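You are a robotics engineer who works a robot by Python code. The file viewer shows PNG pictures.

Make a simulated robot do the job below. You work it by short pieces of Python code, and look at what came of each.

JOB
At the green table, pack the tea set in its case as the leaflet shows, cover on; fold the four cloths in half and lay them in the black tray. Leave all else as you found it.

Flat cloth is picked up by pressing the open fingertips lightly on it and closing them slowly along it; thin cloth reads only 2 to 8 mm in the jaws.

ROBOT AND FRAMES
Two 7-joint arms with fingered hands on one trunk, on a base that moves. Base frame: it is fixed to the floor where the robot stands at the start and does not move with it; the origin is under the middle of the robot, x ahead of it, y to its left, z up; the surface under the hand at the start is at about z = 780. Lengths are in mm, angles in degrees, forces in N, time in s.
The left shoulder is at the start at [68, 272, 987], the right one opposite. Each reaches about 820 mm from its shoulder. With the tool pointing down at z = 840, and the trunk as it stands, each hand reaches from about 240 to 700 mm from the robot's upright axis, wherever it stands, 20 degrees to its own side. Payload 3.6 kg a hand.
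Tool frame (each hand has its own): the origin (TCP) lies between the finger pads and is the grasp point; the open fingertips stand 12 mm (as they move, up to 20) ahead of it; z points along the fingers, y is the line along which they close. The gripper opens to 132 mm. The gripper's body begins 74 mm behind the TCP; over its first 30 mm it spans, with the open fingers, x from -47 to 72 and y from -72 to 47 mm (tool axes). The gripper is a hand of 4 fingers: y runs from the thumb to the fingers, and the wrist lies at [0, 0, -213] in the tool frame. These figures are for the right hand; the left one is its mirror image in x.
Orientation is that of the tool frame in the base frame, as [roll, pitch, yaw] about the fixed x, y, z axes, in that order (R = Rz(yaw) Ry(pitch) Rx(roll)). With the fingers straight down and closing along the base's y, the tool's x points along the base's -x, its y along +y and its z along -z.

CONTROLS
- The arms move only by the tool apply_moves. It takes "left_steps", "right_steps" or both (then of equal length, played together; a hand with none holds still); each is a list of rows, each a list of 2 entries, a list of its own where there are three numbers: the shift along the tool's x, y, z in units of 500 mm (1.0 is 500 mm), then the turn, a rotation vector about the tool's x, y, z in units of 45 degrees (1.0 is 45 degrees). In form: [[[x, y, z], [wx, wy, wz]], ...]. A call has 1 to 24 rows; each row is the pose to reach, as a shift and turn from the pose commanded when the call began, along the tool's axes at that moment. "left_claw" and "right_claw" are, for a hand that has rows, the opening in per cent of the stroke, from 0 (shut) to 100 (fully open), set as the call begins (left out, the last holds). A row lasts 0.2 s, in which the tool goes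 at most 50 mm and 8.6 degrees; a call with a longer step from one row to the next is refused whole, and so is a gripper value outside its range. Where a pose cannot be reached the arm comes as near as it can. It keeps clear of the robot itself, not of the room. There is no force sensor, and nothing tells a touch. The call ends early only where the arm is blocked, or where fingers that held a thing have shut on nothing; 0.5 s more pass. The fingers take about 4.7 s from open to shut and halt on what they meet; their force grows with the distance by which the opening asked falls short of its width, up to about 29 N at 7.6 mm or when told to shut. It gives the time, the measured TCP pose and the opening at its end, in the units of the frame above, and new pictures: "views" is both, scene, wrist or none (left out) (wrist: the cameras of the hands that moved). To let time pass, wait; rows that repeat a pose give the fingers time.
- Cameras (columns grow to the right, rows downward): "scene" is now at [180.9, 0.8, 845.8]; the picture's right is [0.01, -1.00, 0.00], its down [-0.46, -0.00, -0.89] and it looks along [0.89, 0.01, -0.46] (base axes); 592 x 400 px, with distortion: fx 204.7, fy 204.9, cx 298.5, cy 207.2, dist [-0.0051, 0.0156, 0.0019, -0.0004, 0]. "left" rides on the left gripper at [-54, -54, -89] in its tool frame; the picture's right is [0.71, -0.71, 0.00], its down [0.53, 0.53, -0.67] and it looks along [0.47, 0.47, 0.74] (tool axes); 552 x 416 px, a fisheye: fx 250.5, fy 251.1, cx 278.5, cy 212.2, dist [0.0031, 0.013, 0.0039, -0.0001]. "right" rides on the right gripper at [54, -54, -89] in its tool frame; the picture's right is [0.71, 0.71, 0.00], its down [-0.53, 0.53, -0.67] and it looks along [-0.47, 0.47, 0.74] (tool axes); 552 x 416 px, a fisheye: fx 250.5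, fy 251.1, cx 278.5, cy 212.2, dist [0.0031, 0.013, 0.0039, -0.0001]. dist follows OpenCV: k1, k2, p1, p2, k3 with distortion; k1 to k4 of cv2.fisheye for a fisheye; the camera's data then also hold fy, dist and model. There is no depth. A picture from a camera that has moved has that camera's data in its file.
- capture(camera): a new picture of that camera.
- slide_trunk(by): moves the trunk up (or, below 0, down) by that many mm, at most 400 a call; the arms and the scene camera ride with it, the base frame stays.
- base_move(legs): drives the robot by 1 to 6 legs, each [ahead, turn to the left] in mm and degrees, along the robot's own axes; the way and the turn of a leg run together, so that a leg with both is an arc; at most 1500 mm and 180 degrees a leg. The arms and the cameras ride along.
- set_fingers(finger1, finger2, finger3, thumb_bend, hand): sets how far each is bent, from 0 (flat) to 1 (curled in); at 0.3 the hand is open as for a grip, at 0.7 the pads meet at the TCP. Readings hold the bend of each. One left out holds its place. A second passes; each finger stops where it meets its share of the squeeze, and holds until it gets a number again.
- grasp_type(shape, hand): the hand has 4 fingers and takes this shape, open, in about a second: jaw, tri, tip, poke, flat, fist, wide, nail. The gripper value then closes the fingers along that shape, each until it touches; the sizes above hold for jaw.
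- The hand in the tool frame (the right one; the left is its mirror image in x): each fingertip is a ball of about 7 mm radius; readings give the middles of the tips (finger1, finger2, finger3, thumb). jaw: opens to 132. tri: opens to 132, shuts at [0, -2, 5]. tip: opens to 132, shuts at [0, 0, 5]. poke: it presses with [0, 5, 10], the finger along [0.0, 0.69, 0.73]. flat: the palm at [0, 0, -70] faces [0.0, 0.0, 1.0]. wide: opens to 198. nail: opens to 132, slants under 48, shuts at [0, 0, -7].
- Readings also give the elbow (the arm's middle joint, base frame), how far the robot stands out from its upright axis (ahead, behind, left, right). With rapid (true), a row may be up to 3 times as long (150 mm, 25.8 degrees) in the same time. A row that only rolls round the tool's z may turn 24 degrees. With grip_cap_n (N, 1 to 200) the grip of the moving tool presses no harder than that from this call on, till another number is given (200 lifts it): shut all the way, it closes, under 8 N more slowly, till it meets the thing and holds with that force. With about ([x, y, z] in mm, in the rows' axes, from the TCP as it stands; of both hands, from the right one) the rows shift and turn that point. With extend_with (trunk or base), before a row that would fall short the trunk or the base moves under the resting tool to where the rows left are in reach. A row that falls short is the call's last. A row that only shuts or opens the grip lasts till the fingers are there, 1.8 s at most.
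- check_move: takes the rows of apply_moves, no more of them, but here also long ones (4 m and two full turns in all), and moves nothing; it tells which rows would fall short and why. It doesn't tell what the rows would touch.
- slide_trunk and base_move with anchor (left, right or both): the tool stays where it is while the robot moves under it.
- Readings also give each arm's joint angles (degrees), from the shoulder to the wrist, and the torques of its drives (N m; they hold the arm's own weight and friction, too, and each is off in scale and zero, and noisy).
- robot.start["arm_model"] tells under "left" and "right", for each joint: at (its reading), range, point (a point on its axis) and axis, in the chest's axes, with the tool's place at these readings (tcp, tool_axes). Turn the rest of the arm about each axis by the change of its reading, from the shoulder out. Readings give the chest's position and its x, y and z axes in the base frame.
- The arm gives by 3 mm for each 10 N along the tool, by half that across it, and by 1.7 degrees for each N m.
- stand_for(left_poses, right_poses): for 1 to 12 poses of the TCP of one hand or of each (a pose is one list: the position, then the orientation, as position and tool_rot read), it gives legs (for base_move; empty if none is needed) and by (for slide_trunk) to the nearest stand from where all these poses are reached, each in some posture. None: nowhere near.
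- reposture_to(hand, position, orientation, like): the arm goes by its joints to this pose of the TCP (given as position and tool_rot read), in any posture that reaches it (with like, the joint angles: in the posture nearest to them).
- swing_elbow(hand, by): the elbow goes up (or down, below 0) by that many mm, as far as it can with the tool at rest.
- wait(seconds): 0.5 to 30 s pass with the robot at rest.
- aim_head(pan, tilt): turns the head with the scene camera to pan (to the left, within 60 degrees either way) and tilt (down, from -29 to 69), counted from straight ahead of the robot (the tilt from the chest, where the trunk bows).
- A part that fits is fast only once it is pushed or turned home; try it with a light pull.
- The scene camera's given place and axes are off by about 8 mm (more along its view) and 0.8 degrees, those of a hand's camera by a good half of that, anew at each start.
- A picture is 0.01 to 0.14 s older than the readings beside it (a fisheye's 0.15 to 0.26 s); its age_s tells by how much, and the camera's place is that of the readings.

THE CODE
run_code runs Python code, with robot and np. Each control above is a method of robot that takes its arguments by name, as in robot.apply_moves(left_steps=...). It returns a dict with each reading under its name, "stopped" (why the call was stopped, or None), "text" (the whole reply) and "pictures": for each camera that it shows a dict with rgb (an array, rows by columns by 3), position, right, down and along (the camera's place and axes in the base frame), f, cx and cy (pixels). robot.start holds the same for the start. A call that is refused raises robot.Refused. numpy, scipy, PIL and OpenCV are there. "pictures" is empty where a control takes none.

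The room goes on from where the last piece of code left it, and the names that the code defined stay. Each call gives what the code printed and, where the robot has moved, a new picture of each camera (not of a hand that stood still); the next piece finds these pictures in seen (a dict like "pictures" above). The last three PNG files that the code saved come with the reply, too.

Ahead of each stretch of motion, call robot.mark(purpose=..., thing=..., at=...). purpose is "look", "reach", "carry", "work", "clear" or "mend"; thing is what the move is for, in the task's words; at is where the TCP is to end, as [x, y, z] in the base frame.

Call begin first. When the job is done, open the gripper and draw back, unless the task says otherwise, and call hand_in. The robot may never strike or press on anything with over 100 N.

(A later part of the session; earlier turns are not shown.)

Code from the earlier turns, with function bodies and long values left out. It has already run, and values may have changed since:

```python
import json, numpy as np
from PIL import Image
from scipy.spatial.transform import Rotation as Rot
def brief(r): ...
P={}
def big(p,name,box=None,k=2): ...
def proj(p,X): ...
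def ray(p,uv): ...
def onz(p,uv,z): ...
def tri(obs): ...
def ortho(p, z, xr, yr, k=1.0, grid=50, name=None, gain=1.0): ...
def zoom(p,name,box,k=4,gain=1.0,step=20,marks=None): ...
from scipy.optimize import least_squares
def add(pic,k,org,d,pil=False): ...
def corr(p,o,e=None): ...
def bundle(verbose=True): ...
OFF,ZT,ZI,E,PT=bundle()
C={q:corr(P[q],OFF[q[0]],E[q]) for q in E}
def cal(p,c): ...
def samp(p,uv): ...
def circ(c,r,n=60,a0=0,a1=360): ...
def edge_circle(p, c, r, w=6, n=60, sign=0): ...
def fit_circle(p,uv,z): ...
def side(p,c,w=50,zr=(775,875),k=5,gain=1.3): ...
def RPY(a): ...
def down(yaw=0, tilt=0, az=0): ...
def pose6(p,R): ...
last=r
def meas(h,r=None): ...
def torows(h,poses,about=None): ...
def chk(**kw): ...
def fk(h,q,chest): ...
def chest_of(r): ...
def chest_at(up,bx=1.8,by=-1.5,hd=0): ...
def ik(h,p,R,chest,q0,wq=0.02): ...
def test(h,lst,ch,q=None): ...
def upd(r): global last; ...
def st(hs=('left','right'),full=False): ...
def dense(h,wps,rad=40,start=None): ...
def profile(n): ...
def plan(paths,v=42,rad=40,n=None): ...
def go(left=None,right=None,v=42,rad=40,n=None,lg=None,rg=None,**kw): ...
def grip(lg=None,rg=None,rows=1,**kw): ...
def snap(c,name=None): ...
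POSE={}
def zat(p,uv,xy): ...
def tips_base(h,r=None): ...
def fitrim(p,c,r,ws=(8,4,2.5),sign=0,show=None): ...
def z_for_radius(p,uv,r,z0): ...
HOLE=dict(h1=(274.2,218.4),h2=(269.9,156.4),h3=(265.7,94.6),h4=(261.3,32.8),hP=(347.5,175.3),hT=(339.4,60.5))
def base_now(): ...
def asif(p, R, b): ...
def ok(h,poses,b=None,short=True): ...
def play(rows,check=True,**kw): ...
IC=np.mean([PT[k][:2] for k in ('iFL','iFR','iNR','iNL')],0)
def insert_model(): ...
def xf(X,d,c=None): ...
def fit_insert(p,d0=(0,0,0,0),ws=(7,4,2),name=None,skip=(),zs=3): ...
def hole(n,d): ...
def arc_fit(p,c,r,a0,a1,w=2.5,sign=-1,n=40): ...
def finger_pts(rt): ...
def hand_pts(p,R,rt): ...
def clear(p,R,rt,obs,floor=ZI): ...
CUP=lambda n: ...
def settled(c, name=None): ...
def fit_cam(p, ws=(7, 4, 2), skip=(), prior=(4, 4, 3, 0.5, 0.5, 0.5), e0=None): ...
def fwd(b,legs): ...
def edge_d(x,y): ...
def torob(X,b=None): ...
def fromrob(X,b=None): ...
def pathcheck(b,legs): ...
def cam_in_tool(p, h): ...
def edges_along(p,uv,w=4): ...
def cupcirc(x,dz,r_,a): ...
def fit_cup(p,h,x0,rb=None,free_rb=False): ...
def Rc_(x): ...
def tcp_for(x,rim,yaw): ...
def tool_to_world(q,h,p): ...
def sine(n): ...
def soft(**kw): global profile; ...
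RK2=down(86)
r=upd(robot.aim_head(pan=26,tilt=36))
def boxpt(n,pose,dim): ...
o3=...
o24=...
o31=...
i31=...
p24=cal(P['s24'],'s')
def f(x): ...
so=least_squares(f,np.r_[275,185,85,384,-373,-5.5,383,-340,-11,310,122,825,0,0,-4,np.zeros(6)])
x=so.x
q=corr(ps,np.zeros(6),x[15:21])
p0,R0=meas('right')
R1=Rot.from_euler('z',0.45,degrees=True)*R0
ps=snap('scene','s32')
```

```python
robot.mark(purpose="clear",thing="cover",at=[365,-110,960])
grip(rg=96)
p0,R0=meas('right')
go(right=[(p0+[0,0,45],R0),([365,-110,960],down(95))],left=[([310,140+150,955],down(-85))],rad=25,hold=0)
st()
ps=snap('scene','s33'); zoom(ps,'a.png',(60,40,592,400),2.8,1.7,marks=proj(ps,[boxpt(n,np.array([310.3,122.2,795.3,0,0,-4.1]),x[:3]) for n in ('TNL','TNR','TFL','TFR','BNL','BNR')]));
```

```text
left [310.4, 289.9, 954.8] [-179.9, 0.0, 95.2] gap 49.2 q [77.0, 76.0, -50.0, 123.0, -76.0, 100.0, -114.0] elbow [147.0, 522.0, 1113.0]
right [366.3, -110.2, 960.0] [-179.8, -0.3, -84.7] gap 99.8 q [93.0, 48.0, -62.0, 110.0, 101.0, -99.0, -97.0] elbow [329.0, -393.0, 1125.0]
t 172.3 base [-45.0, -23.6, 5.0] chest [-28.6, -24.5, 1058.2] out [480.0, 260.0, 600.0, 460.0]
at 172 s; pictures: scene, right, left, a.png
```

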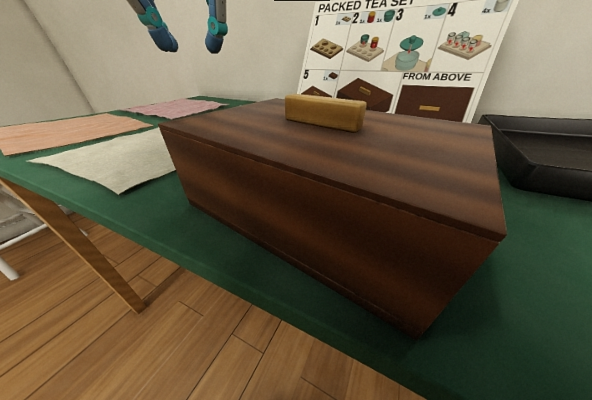

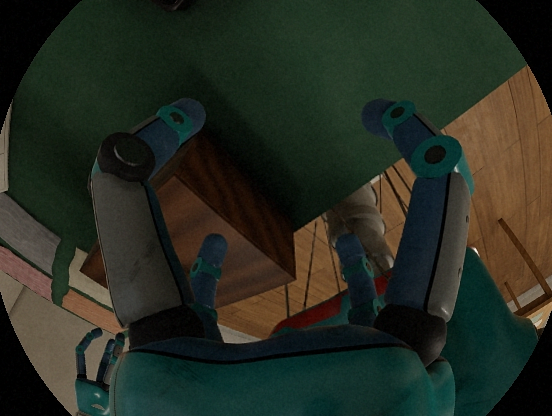

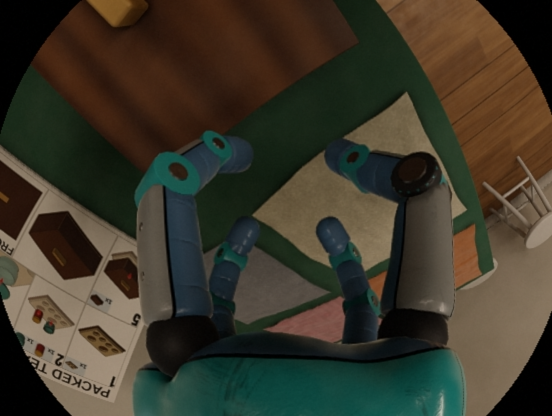

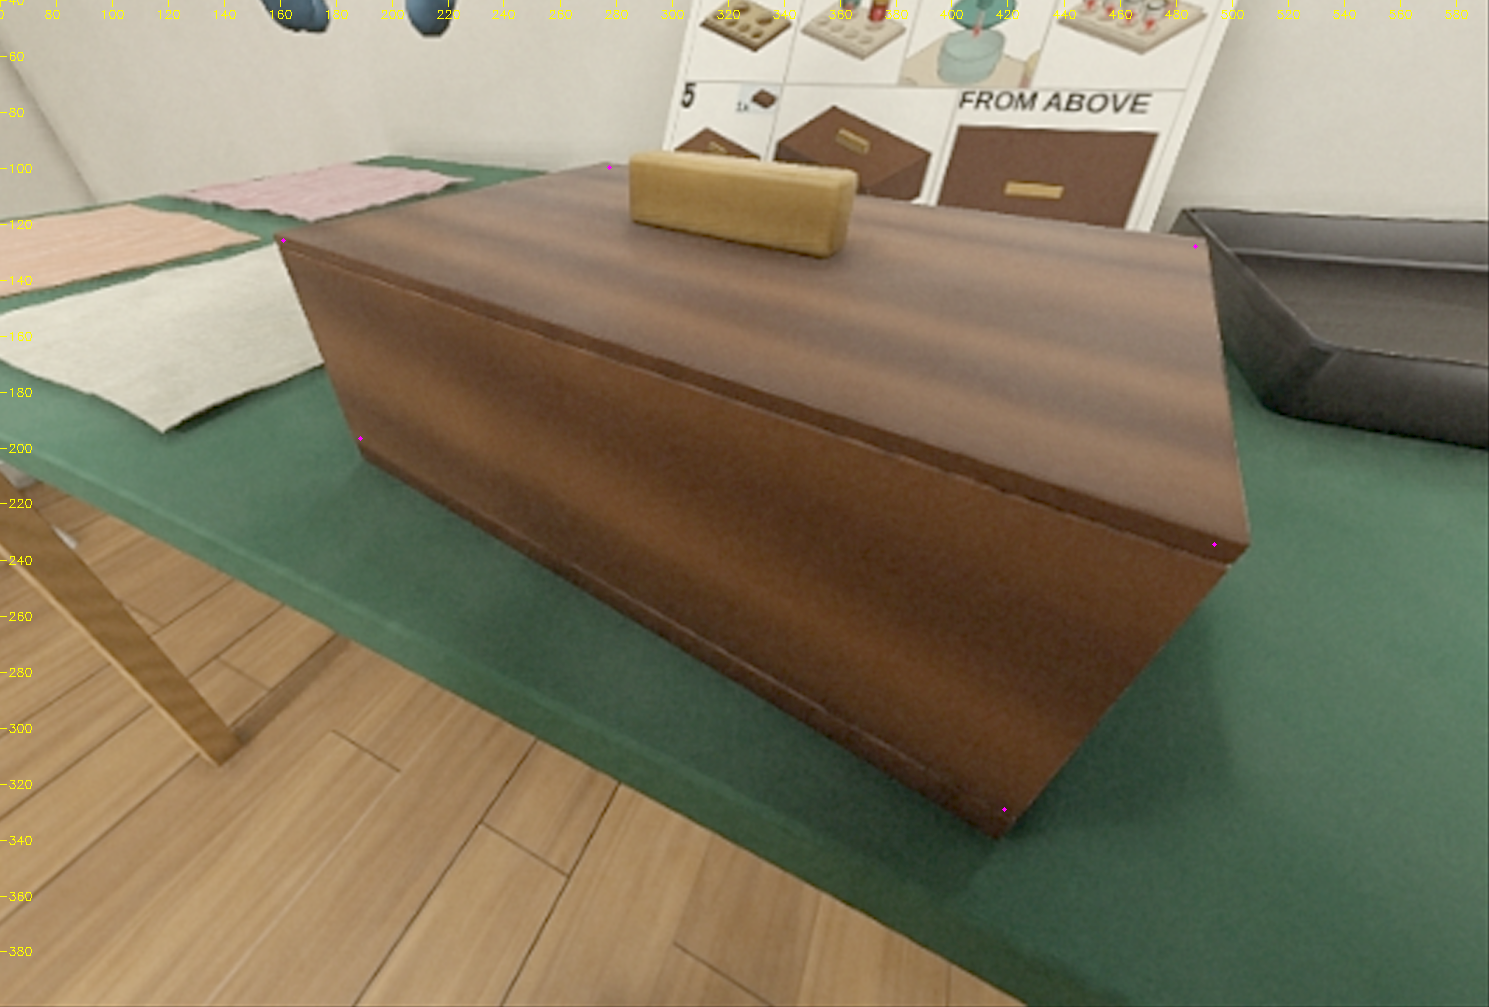

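```python
zoom(seen['right'],'a.png',(150,120,330,310),6,2.2)
f25=lambda u:(np.array(u)+.5)/2.5-.5
TR={}
for n,obs in dict(FL=[(C['s3'],f25((455,395))),(p24,np.array((139,408))/4+(150,80)),(C['s1'],f25((806,330)))],NL=[(C['s3'],f25((568,537))),(p24,np.array((243,538))/4+(150,80)),(C['s1'],f25((860,492)))],FR=[(C['s3'],f25((744,307))),(p24,np.array((628,347))/4+(150,80)),(C['s1'],f25((1142,317)))]).items():
    TR[n],e=tri(obs); print(n,TR[n].round(),e)
print('NR',onz(C['s3'],f25((898,376)),TR['NL'][2]),onz(C['s1'],f25((1356,464)),TR['NL'][2]))
robot.mark(purpose="reach",thing="cream cloth",at=[312,385,850])
upd(robot.grasp_type(shape='tip',hand='right')); upd(robot.grasp_type(shape='tip',hand='left')); st(full=True)
```

```text
FL [815. -72. 818.] [array([-1.3,  0.5]), array([0.6, 0.1]), array([ 0.7, -0.2])]
NL [497. -99. 822.] [array([-1.3,  0. ]), array([-0.9,  0.9]), array([ 2. , -0.1])]
FR [ 842. -519.  824.] [array([-0.2, -0.2]), array([0., 0.]), array([0.1, 0.3])]
NR [ 539.80972981 -552.23422553  822.17015018] [ 541.24829914 -551.00246099  822.17015018]
left [310.5, 290.2, 955.0] [-179.9, 0.1, 95.3] gap 131.9 q [77.0, 77.0, -50.0, 123.0, -76.0, 100.0, -114.0] elbow [146.0, 523.0, 1113.0]
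   tips [[-90.2, 0.0, -4.0], [-0.4, 70.4, 6.0], [88.9, -0.1, -4.2], [0.5, -71.6, 6.5]] bend [0.12, 0.31, 0.13, 0.31] tau [10.56, 4.19, 5.11, -0.86, 0.05, 0.03, 0.03]
right [366.3, -109.7, 960.2] [-179.8, -0.3, -84.7] gap 131.6 q [93.0, 47.0, -62.0, 110.0, 101.0, -99.0, -96.0] elbow [330.0, -392.0, 1126.0]
   tips [[94.5, 0.0, -8.2], [-0.2, 72.7, 5.1], [-96.3, 0.4, -9.9], [-0.5, -73.0, 4.2]] bend [0.06, 0.3, 0.06, 0.3] tau [12.28, 4.13, 6.02, -0.63, 0.06, 0.01, 0.04]
t 174.1 base [-45.0, -23.6, 5.0] chest [-28.7, -24.5, 1058.2] out [480.0, 260.0, 600.0, 460.0]
at 174 s; pictures: scene, right, left, a.png
```

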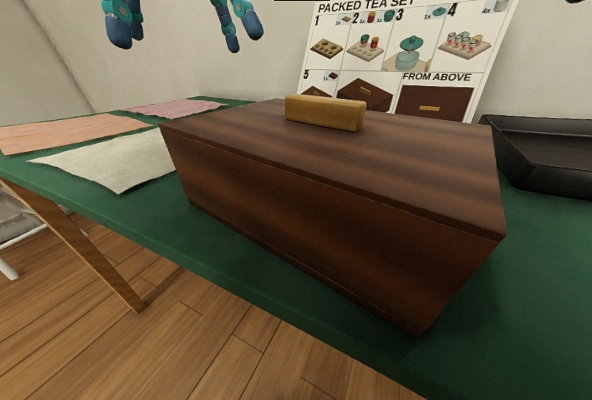

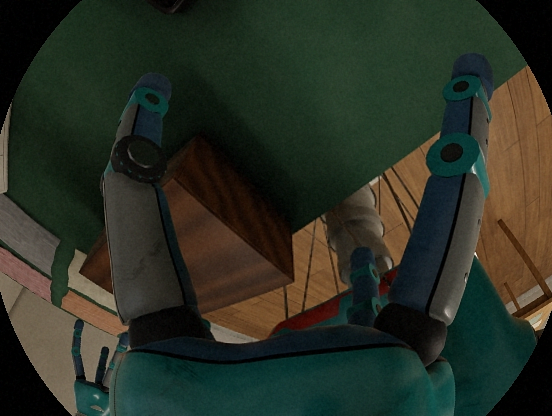

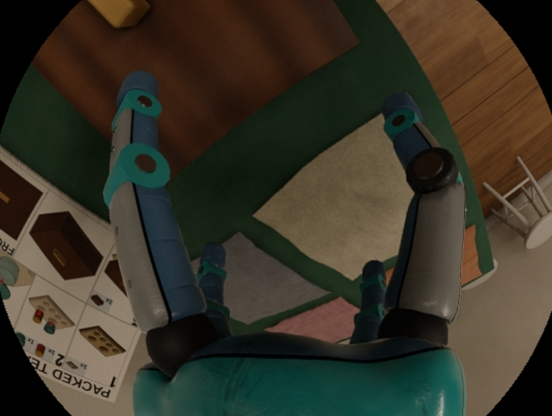

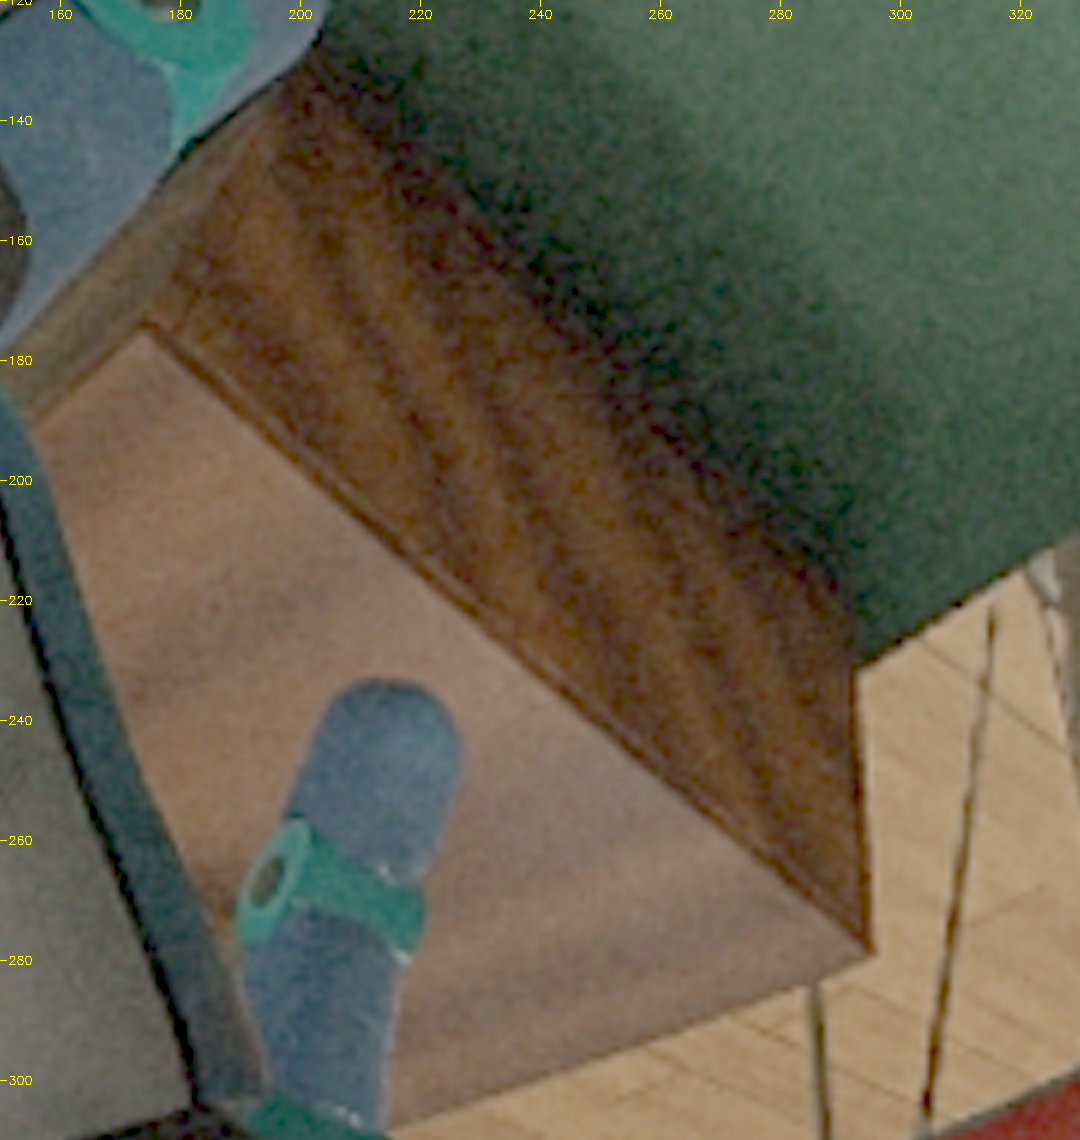

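```python
legs=[[-40,88],[480,0],[50,-87.3]]
print(pathcheck(base_now(),legs))
robot.mark(purpose="reach",thing="cream cloth",at=[345,385,960])
r=upd(robot.base_move(legs=legs)); st(full=True)
r=upd(robot.aim_head(pan=0,tilt=32))
```

```text
([[-69.0, -51.0, 93.0], [-94.0, 428.0, 93.0], [-64.0, 463.0, 6.0]], 'leg clearance', 123, 'min edge d', 212)
left [297.0, 800.4, 954.5] [-179.9, 0.1, 94.8] gap 131.4 q [77.0, 76.0, -50.0, 123.0, -76.0, 100.0, -114.0] elbow [133.0, 1033.0, 1113.0]
   tips [[-93.5, -0.5, -7.1], [0.5, 72.3, 4.5], [95.7, 0.3, -9.8], [-0.6, -73.1, 5.0]] bend [0.07, 0.3, 0.06, 0.3] tau [10.98, 4.07, 5.11, -1.1, 0.11, 0.07, 0.06]
right [353.5, 400.4, 960.3] [-179.8, -0.3, -84.7] gap 131.6 q [93.0, 48.0, -62.0, 110.0, 101.0, -99.0, -97.0] elbow [316.0, 118.0, 1125.0]
   tips [[95.5, 0.1, -9.2], [-0.2, 72.7, 5.1], [-96.3, 0.4, -9.9], [-0.5, -73.0, 4.2]] bend [0.06, 0.3, 0.06, 0.3] tau [12.84, 3.66, 5.96, -0.88, 0.04, 0.01, 0.07]
t 185.1 base [-61.9, 482.1, 4.6] chest [-41.6, 486.5, 1058.3] out [480.0, 260.0, 600.0, 460.0]
at 186 s; pictures: scene, right, left
```

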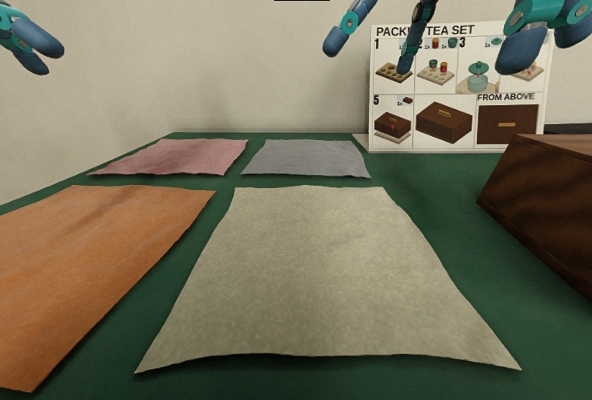

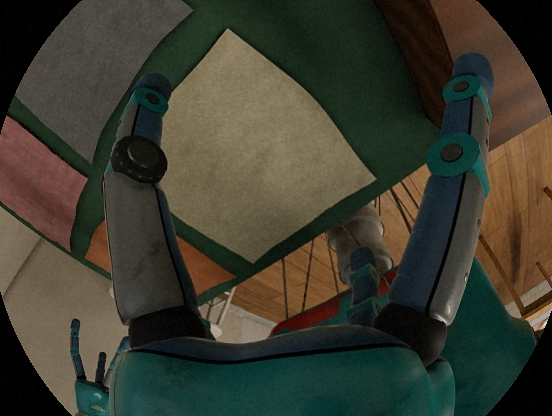

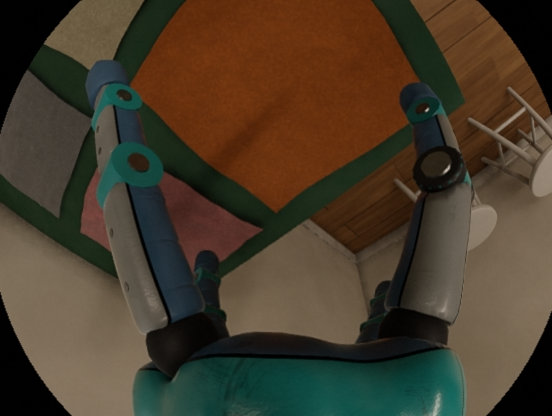

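```python
for c,n in (('left','l30'),('right','r30'),('scene','s40')): P[n]=seen[c]; POSE[n]=last
ps=cal(P['s40'],'s'); pr=cal(P['r30'],'r')
Image.fromarray(np.hstack([ortho(q,788,(140,470),(330,660),2.4,grid=20,gain=1.4) for q in (ps,pr)])).save('a.png')
print([onz(ps,uv,788).round(1) for uv in ((134.5,374),(523,371),(235,187),(383,187))])
```

```text
[array([162.1, 607.9, 788. ]), array([188.2, 363. , 788. ]), array([416. , 635.4, 788. ]), array([440.7, 385.5, 788. ])]
at 186 s; pictures: a.png
```

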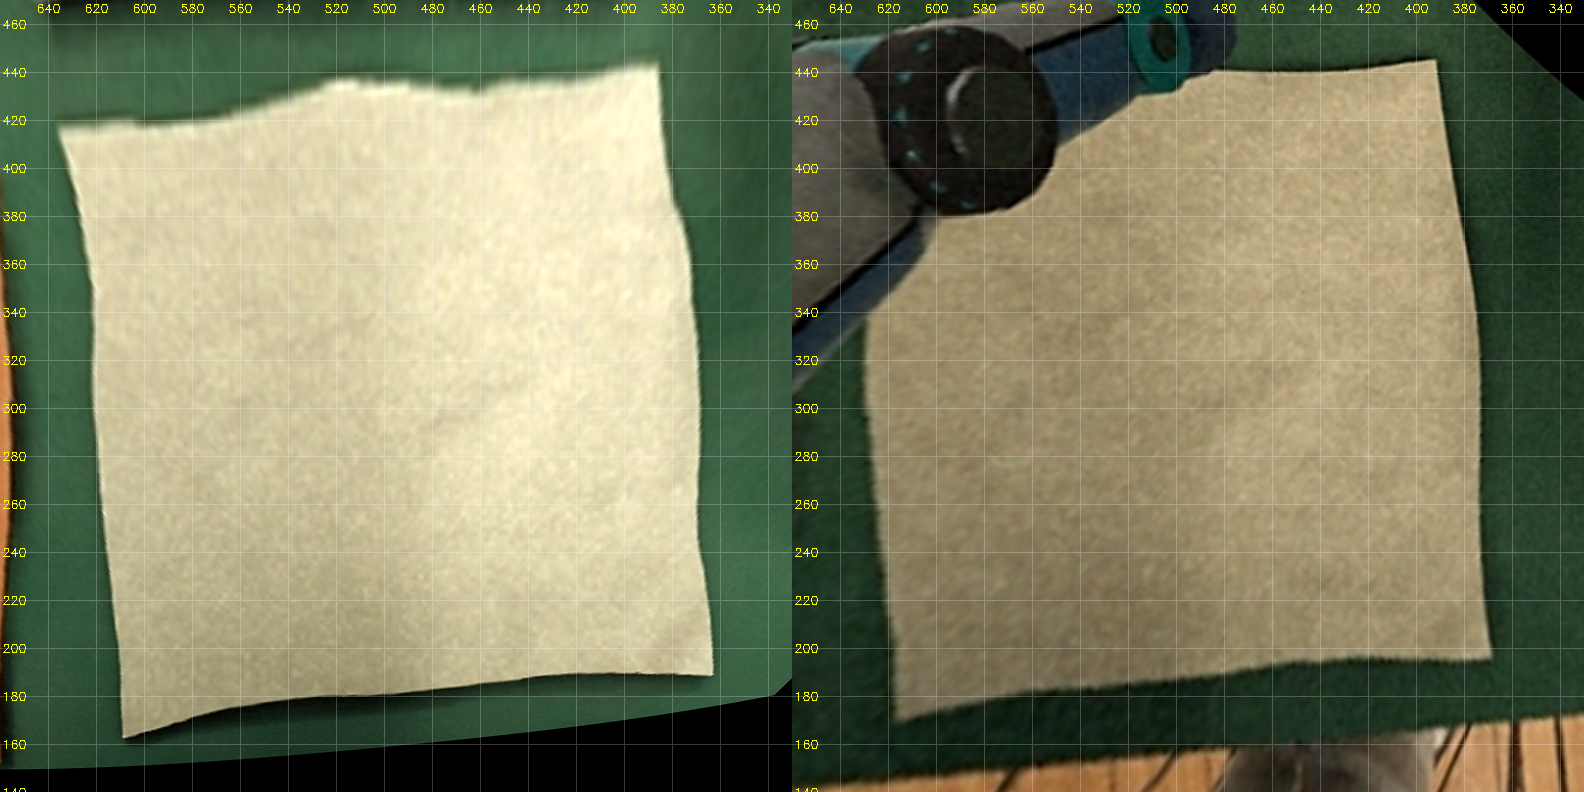

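```python
YL,YR=-84.5,95.5
robot.mark(purpose="reach",thing="cream cloth",at=[319,389,830])
try:
    go(left=[([297,650,900],down(YL)),([295.5,604,830],down(YL))],right=[([322,392,890],down(YR)),([319,389,830],down(YR))],lg=56,rg=56,hold=2)
except RuntimeError as e: print(e)
st(full=True)
pl=snap('left','l31'); pr=snap('right','r31'); ps=snap('scene','s41')
Image.fromarray(np.hstack([ortho(q,788,(140,470),(330,660),2.4,grid=20,gain=1.4) for q in (pl,pr)])).save('a.png')
```

```text
left [295.8, 603.6, 829.8] [179.9, -0.1, 95.8] gap 57.0 q [78.0, 38.0, -68.0, 118.0, -97.0, 94.0, -86.0] elbow [259.0, 890.0, 1028.0]
   tips [[-95.3, -0.3, -8.5], [-0.4, 33.9, 5.3], [95.7, 0.3, -9.8], [0.3, -33.9, 4.4]] bend [0.05, 0.53, 0.05, 0.53] tau [12.5, 3.6, 5.58, 0.85, 0.09, -0.01, -0.03]
right [319.3, 389.6, 829.4] [-179.7, -0.1, -84.4] gap 55.2 q [79.0, 47.0, -71.0, 121.0, 85.0, -90.0, -91.0] elbow [313.0, 100.0, 1049.0]
   tips [[94.4, -0.2, -6.2], [0.4, 34.1, 4.4], [-94.9, -0.2, -8.2], [0.1, -35.2, 4.5]] bend [0.07, 0.53, 0.06, 0.53] tau [11.91, 4.42, 5.92, 0.5, 0.08, -0.04, 0.04]
t 188.7 base [-61.9, 482.1, 4.6] chest [-42.0, 486.3, 1058.3] out [440.0, 260.0, 440.0, 470.0]
at 189 s; pictures: scene, right, left, a.png
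```

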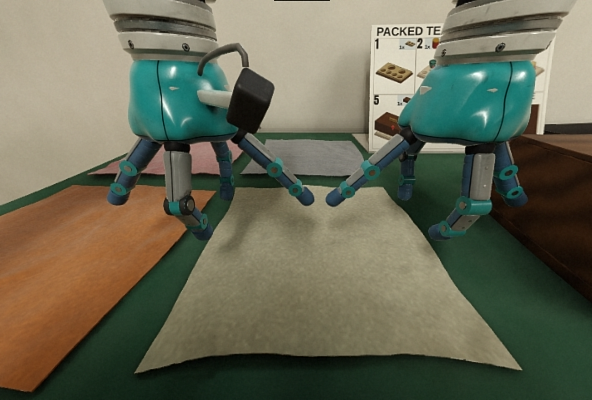

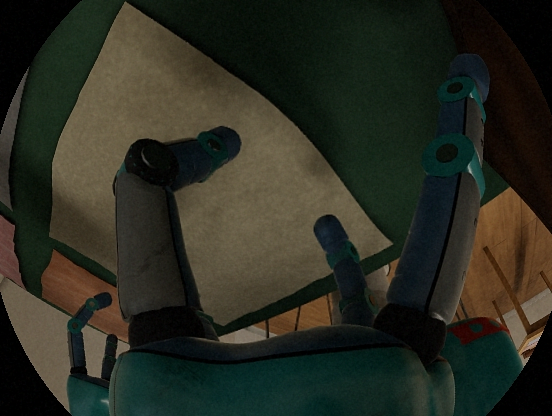

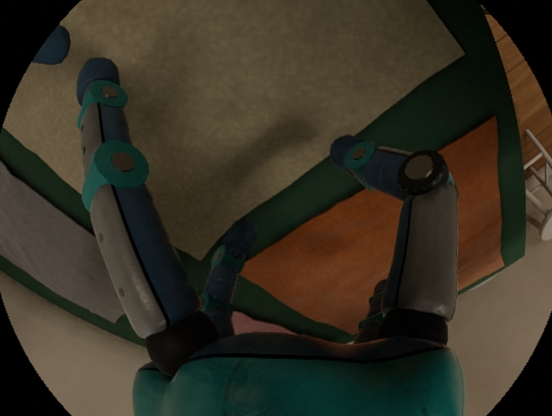

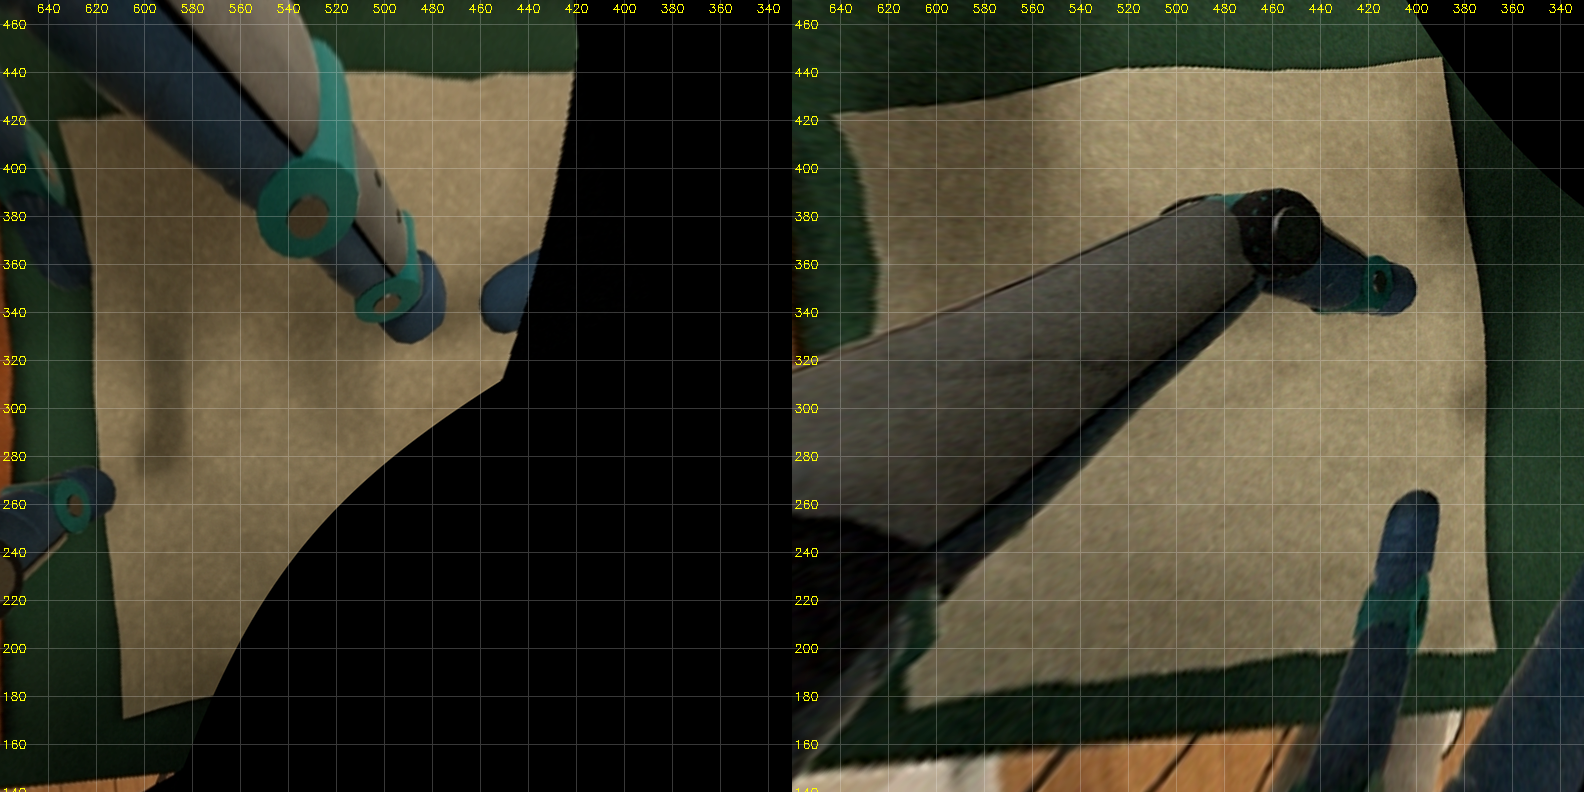

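```python
robot.mark(purpose="reach",thing="cream cloth",at=[321.5,389,800])
go(left=[([296,603,800],down(YL))],right=[([321.5,389,800],down(YR))],v=9,hold=1)
st(full=True)
ps=snap('scene','s42')
zoom(ps,'a.png',(100,130,540,330),3.4,1.3);
```

```text
left [295.4, 604.1, 799.6] [179.9, -0.1, 95.4] gap 57.1 q [75.0, 38.0, -70.0, 117.0, -101.0, 92.0, -87.0] elbow [255.0, 890.0, 1011.0]
   tips [[-95.3, -0.3, -8.5], [-0.4, 33.9, 5.3], [96.7, 0.1, -9.8], [0.3, -33.9, 4.4]] bend [0.05, 0.53, 0.05, 0.53] tau [13.12, 2.82, 5.54, 1.05, 0.02, 0.04, 0.06]
right [321.4, 389.0, 800.5] [179.8, -0.1, -84.4] gap 55.2 q [77.0, 46.0, -73.0, 120.0, 81.0, -88.0, -92.0] elbow [311.0, 100.0, 1033.0]
   tips [[94.4, -0.2, -6.2], [0.4, 34.1, 4.4], [-94.9, -0.2, -8.2], [0.1, -35.2, 4.5]] bend [0.07, 0.53, 0.06, 0.53] tau [11.14, 4.01, 5.77, 1.14, -0.04, 0.05, 0.11]
t 190.1 base [-61.9, 482.1, 4.6] chest [-42.0, 486.4, 1058.3] out [450.0, 260.0, 430.0, 480.0]
at 190 s; pictures: scene, right, left, a.png
```

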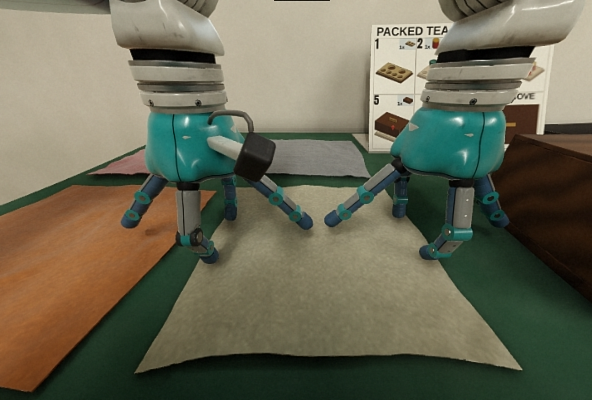

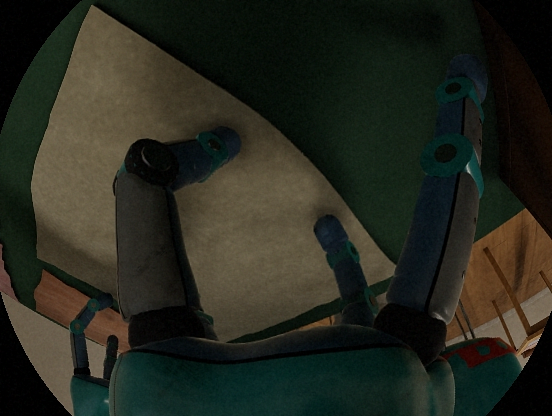

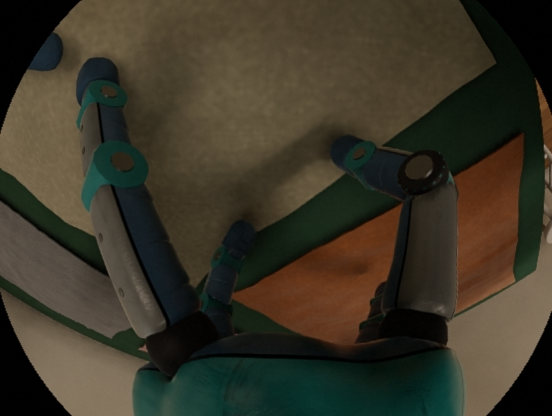

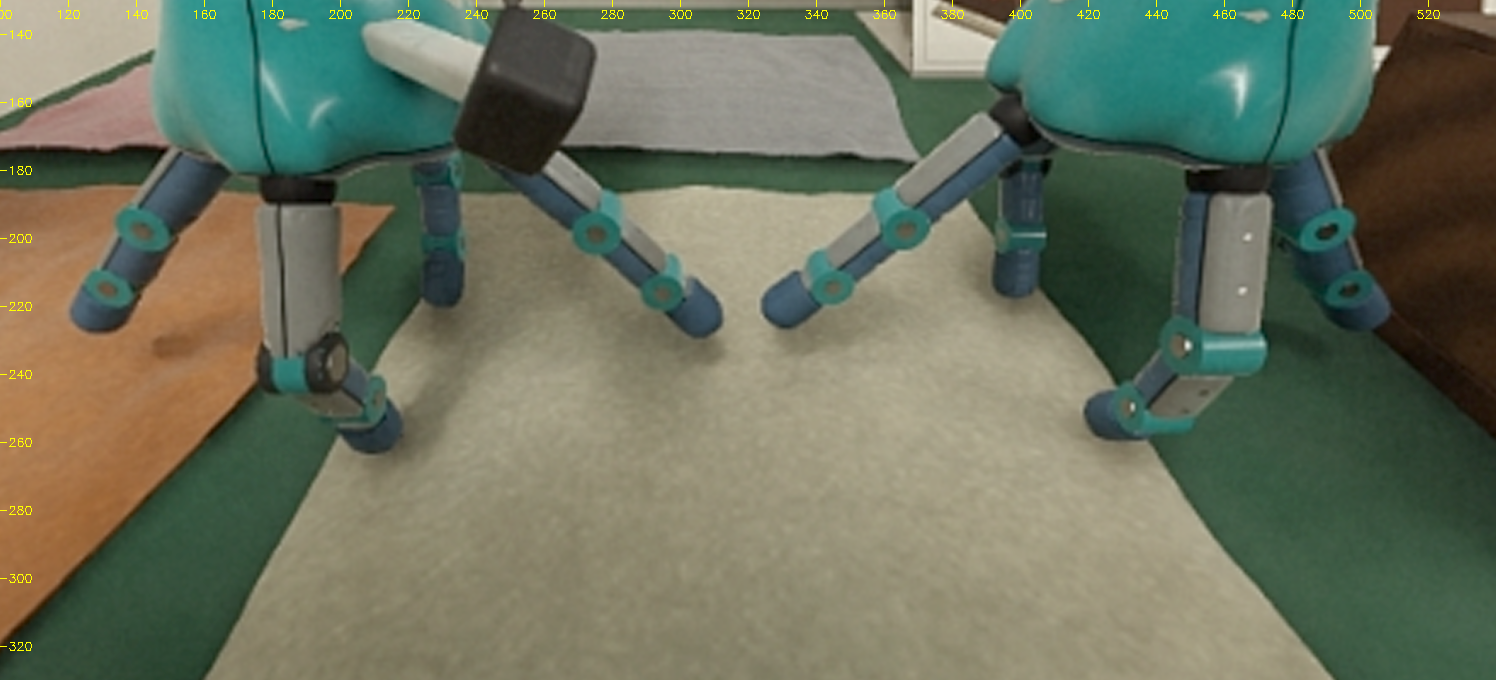

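```python
def jz(h,r=None):
    r=r or last; q=np.array(r[h+'_joint angles']); ch=chest_of(r); p0=fk(h,q,ch)[0]
    return np.array([(fk(h,q+np.eye(7)[i]*0.1,ch)[0]-p0)[2]/np.radians(0.1)/1000 for i in range(7)])
def fz(h,ref):
    J=jz(h)[:4]; d=np.array(ref[h+'_joint torques'][:4])-np.array(last[h+'_joint torques'][:4])
    return round(float(J@d/(J@J)),1)
ref=last
def rel(dl=None,dr=None,n=1,hold=0,**kw):
    # shift relative to the commanded pose, given in base axes
    a=dict(kw)
    for h,d in (('left',dl),('right',dr)):
        if d is not None:
            R=meas(h)[1]; rows=[[(R.inv().apply(np.array(d,float)*(i+1)/n)/500).tolist(),[0,0,0]] for i in range(n)]
            a[h+'_steps']=rows+[rows[-1]]*hold
    return upd(robot.apply_moves(**a))
rel([0,0,-3],[0,0,-3]); st(full=True); print(jz('left').round(2),jz('right').round(2),fz('left',ref),fz('right',ref))
```

```text
left [296.0, 604.1, 797.1] [179.9, -0.1, 95.4] gap 57.1 q [75.0, 38.0, -71.0, 117.0, -102.0, 92.0, -87.0] elbow [255.0, 890.0, 1010.0]
   tips [[-95.3, -0.3, -8.5], [-0.4, 33.9, 5.3], [96.7, 0.1, -9.8], [0.3, -33.9, 4.4]] bend [0.05, 0.53, 0.05, 0.53] tau [12.66, 2.58, 5.37, 0.85, 0.04, 0.01, 0.05]
right [320.8, 388.7, 797.4] [179.8, -0.1, -84.4] gap 55.2 q [76.0, 46.0, -73.0, 120.0, 81.0, -87.0, -92.0] elbow [310.0, 100.0, 1031.0]
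   tips [[94.4, -0.2, -6.2], [0.4, 34.1, 4.4], [-94.9, -0.2, -8.2], [0.1, -35.2, 4.5]] bend [0.07, 0.53, 0.06, 0.53] tau [11.33, 3.49, 5.74, 0.76, 0.02, 0.06, 0.03]
t 190.7 base [-61.9, 482.1, 4.6] chest [-42.0, 486.3, 1058.3] out [450.0, 260.0, 430.0, 480.0]
[ 0.32  0.03  0.29  0.06 -0.    0.   -0.  ] [ 0.32  0.04  0.29  0.05  0.   -0.    0.  ] 1.1 -0.1
at 191 s; pictures: scene, right
```

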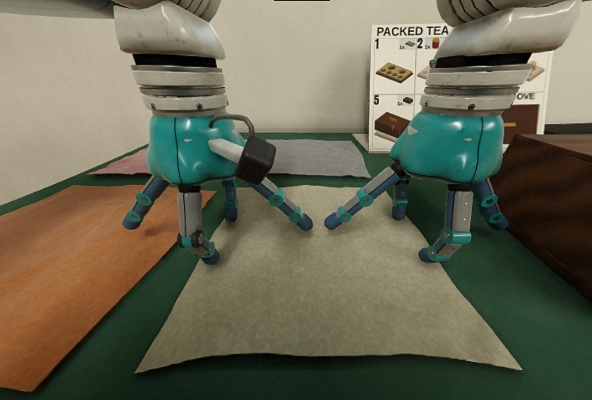

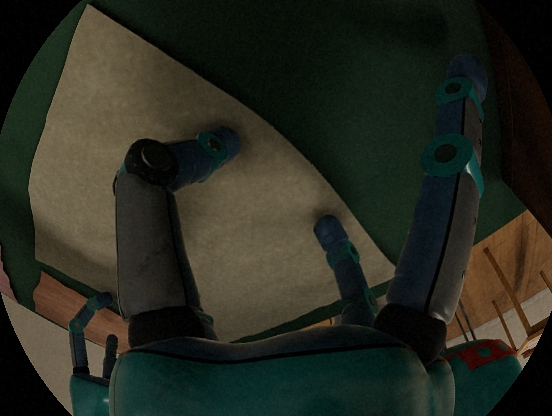

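```python
rel([0,0,-2],[0,0,-2.5]); st(full=True); print(fz('left',ref),fz('right',ref))
```

```text
left [296.0, 604.0, 795.5] [179.8, -0.1, 95.4] gap 57.2 q [75.0, 38.0, -71.0, 117.0, -102.0, 92.0, -87.0] elbow [255.0, 890.0, 1009.0]
   tips [[-95.3, -0.3, -8.5], [-0.4, 35.3, 5.3], [96.7, 0.1, -9.8], [0.3, -33.9, 4.4]] bend [0.05, 0.53, 0.05, 0.53] tau [12.15, 2.64, 4.96, 0.88, 0.08, -0.04, 0.06]
right [320.9, 388.7, 796.1] [179.8, -0.1, -84.4] gap 55.5 q [76.0, 46.0, -73.0, 120.0, 80.0, -87.0, -92.0] elbow [310.0, 100.0, 1030.0]
   tips [[94.4, -0.2, -6.2], [0.4, 34.1, 4.4], [-94.9, -0.2, -8.2], [0.1, -35.2, 4.5]] bend [0.07, 0.53, 0.06, 0.53] tau [10.58, 3.32, 5.02, 0.58, 0.12, 0.14, 0.03]
t 191.3 base [-61.9, 482.1, 4.6] chest [-42.3, 486.3, 1058.4] out [450.0, 250.0, 430.0, 480.0]
2.6 2.4
at 191 s; pictures: scene
```

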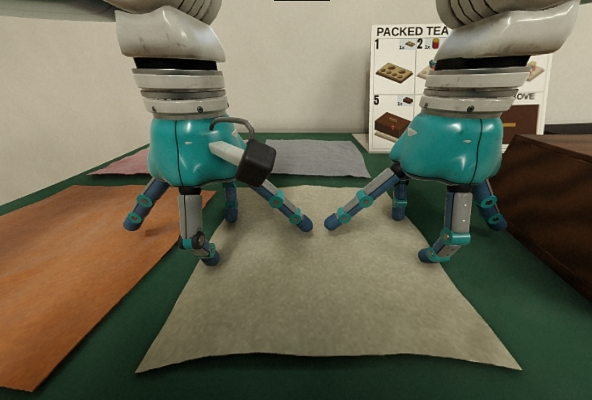

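```python
robot.mark(purpose="work",thing="cream cloth",at=[321,389,795])
rel([0,0,-0.8],[0,0,-0.8],n=1,hold=9,left_claw=0,right_claw=0,grip_cap_n=200); st(full=True); print(fz('left',ref),fz('right',ref))
ps=snap('scene','s43'); zoom(ps,'a.png',(100,130,540,330),3.4,1.3);
```

```text
STOPPED: stopped in row 1 (right hand): the held thing left the tool; the commanded pose is now the measured one
left [295.7, 604.1, 794.2] [179.9, -0.2, 95.4] gap 31.6 q [75.0, 38.0, -71.0, 117.0, -102.0, 92.0, -87.0] elbow [255.0, 890.0, 1008.0]
   tips [[-93.6, -0.1, -7.3], [-0.2, 14.1, -0.8], [94.0, -0.1, -7.3], [0.3, -7.4, -0.8]] bend [0.08, 0.68, 0.07, 0.65] tau [12.52, 2.61, 5.21, 0.64, 0.0, -0.09, 0.0]
right [321.7, 388.8, 793.7] [179.8, -0.1, -84.4] gap 14.6 q [76.0, 45.0, -74.0, 119.0, 80.0, -87.0, -92.0] elbow [310.0, 101.0, 1028.0]
   tips [[93.0, 0.2, -5.8], [0.1, 5.6, 0.2], [-93.2, 0.4, -6.6], [-0.2, -13.1, 2.2]] bend [0.09, 0.73, 0.09, 0.65] tau [12.08, 4.3, 6.02, 1.08, 0.1, -0.02, 0.06]
t 193.0 base [-61.9, 482.1, 4.6] chest [-41.8, 486.4, 1058.1] out [450.0, 250.0, 430.0, 480.0]
1.7 -2.0
at 193 s; pictures: scene, right, left, a.png
```

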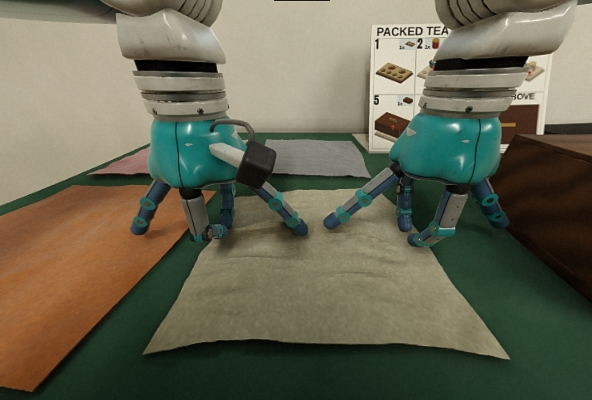

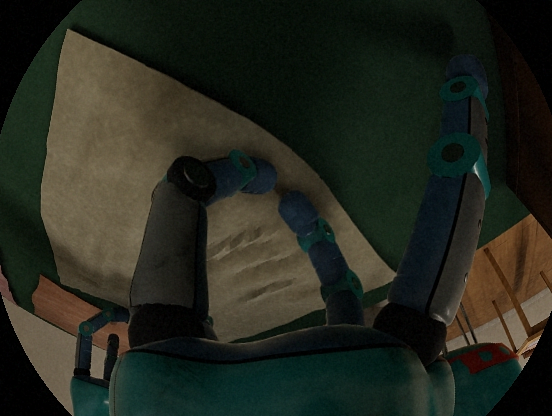

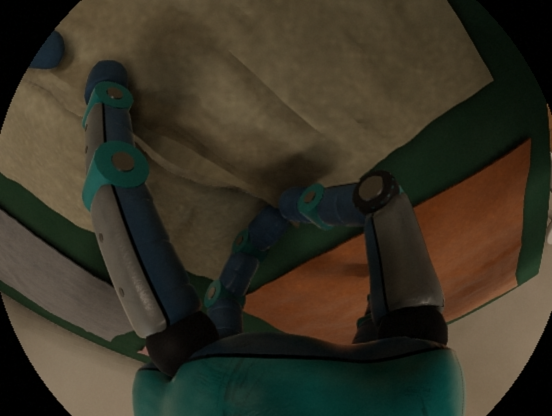

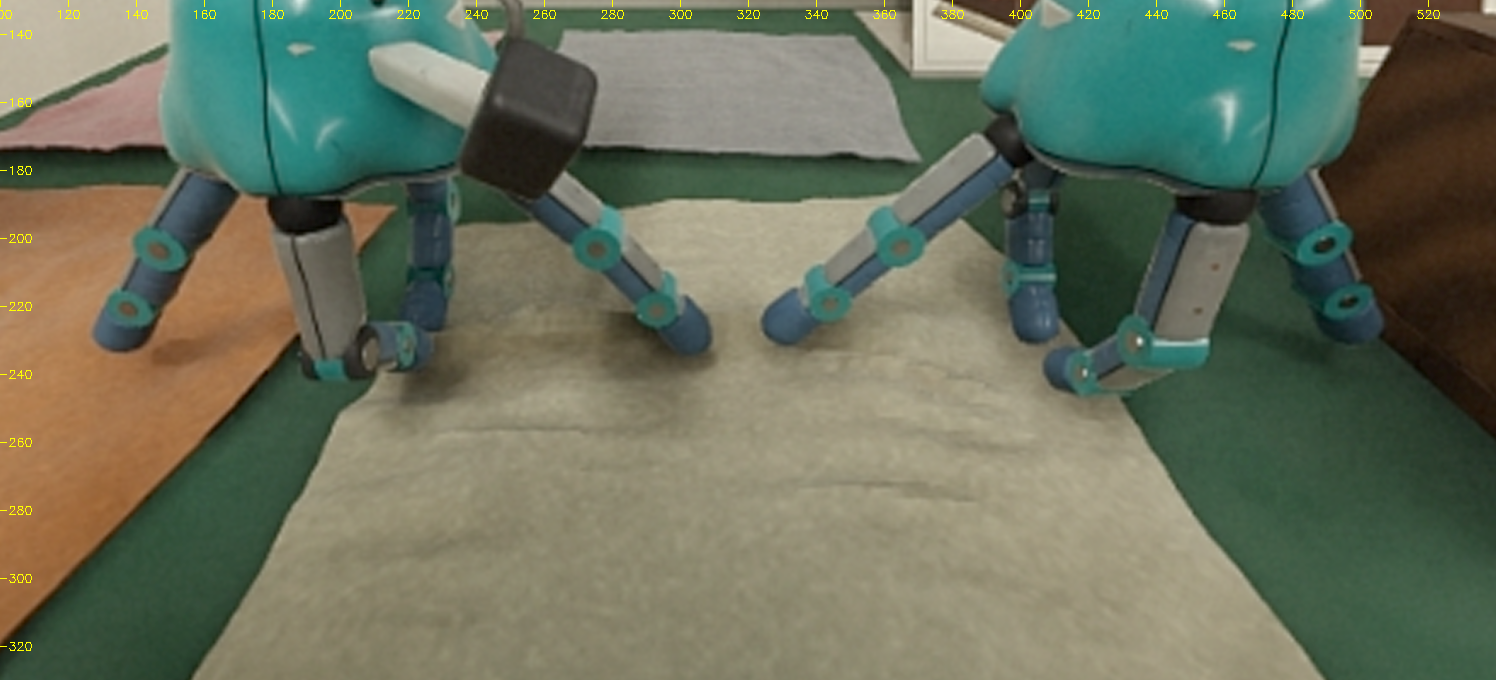

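```python
upd(robot.wait(seconds=0.6)); st(full=True); print(fz('left',ref),fz('right',ref))
pl=snap('left','l32'); pr=snap('right','r32'); ps=snap('scene','s44')
Image.fromarray(np.hstack([zoom(g,None,(190,110,380,290),4,1.7) for g in (pl,pr)])).save('a.png')
Image.fromarray(np.hstack([zoom(ps,None,b,8,1.4) for b in ((170,190,270,280),(370,190,470,280))])).save('b.png')
```

```text
left [295.3, 603.5, 796.0] [179.8, -0.1, 95.4] gap 12.2 q [75.0, 38.0, -71.0, 117.0, -102.0, 92.0, -87.0] elbow [255.0, 890.0, 1009.0]
   tips [[-83.6, 0.1, 0.0], [-0.3, 10.4, 2.3], [81.7, 0.0, 1.0], [0.2, -4.1, 1.4]] bend [0.18, 0.7, 0.21, 0.78] tau [11.65, 3.43, 4.17, 1.08, 0.23, 0.19, 0.09]
right [320.9, 388.9, 798.4] [179.9, -0.1, -84.4] gap 0.0 q [76.0, 46.0, -73.0, 120.0, 81.0, -87.0, -92.0] elbow [311.0, 101.0, 1031.0]
   tips [[96.1, -0.5, -9.0], [-0.3, 0.8, 6.5], [-95.5, -0.3, -9.2], [0.0, -8.4, 6.6]] bend [0.05, 0.71, 0.05, 0.7] tau [9.02, 3.15, 3.83, -0.06, -0.57, 0.33, 0.06]
t 194.0 base [-62.0, 482.1, 4.6] chest [-42.9, 486.2, 1058.5] out [450.0, 250.0, 430.0, 480.0]
4.5 7.0
at 194 s; pictures: scene, right, left, a.png, b.png
```

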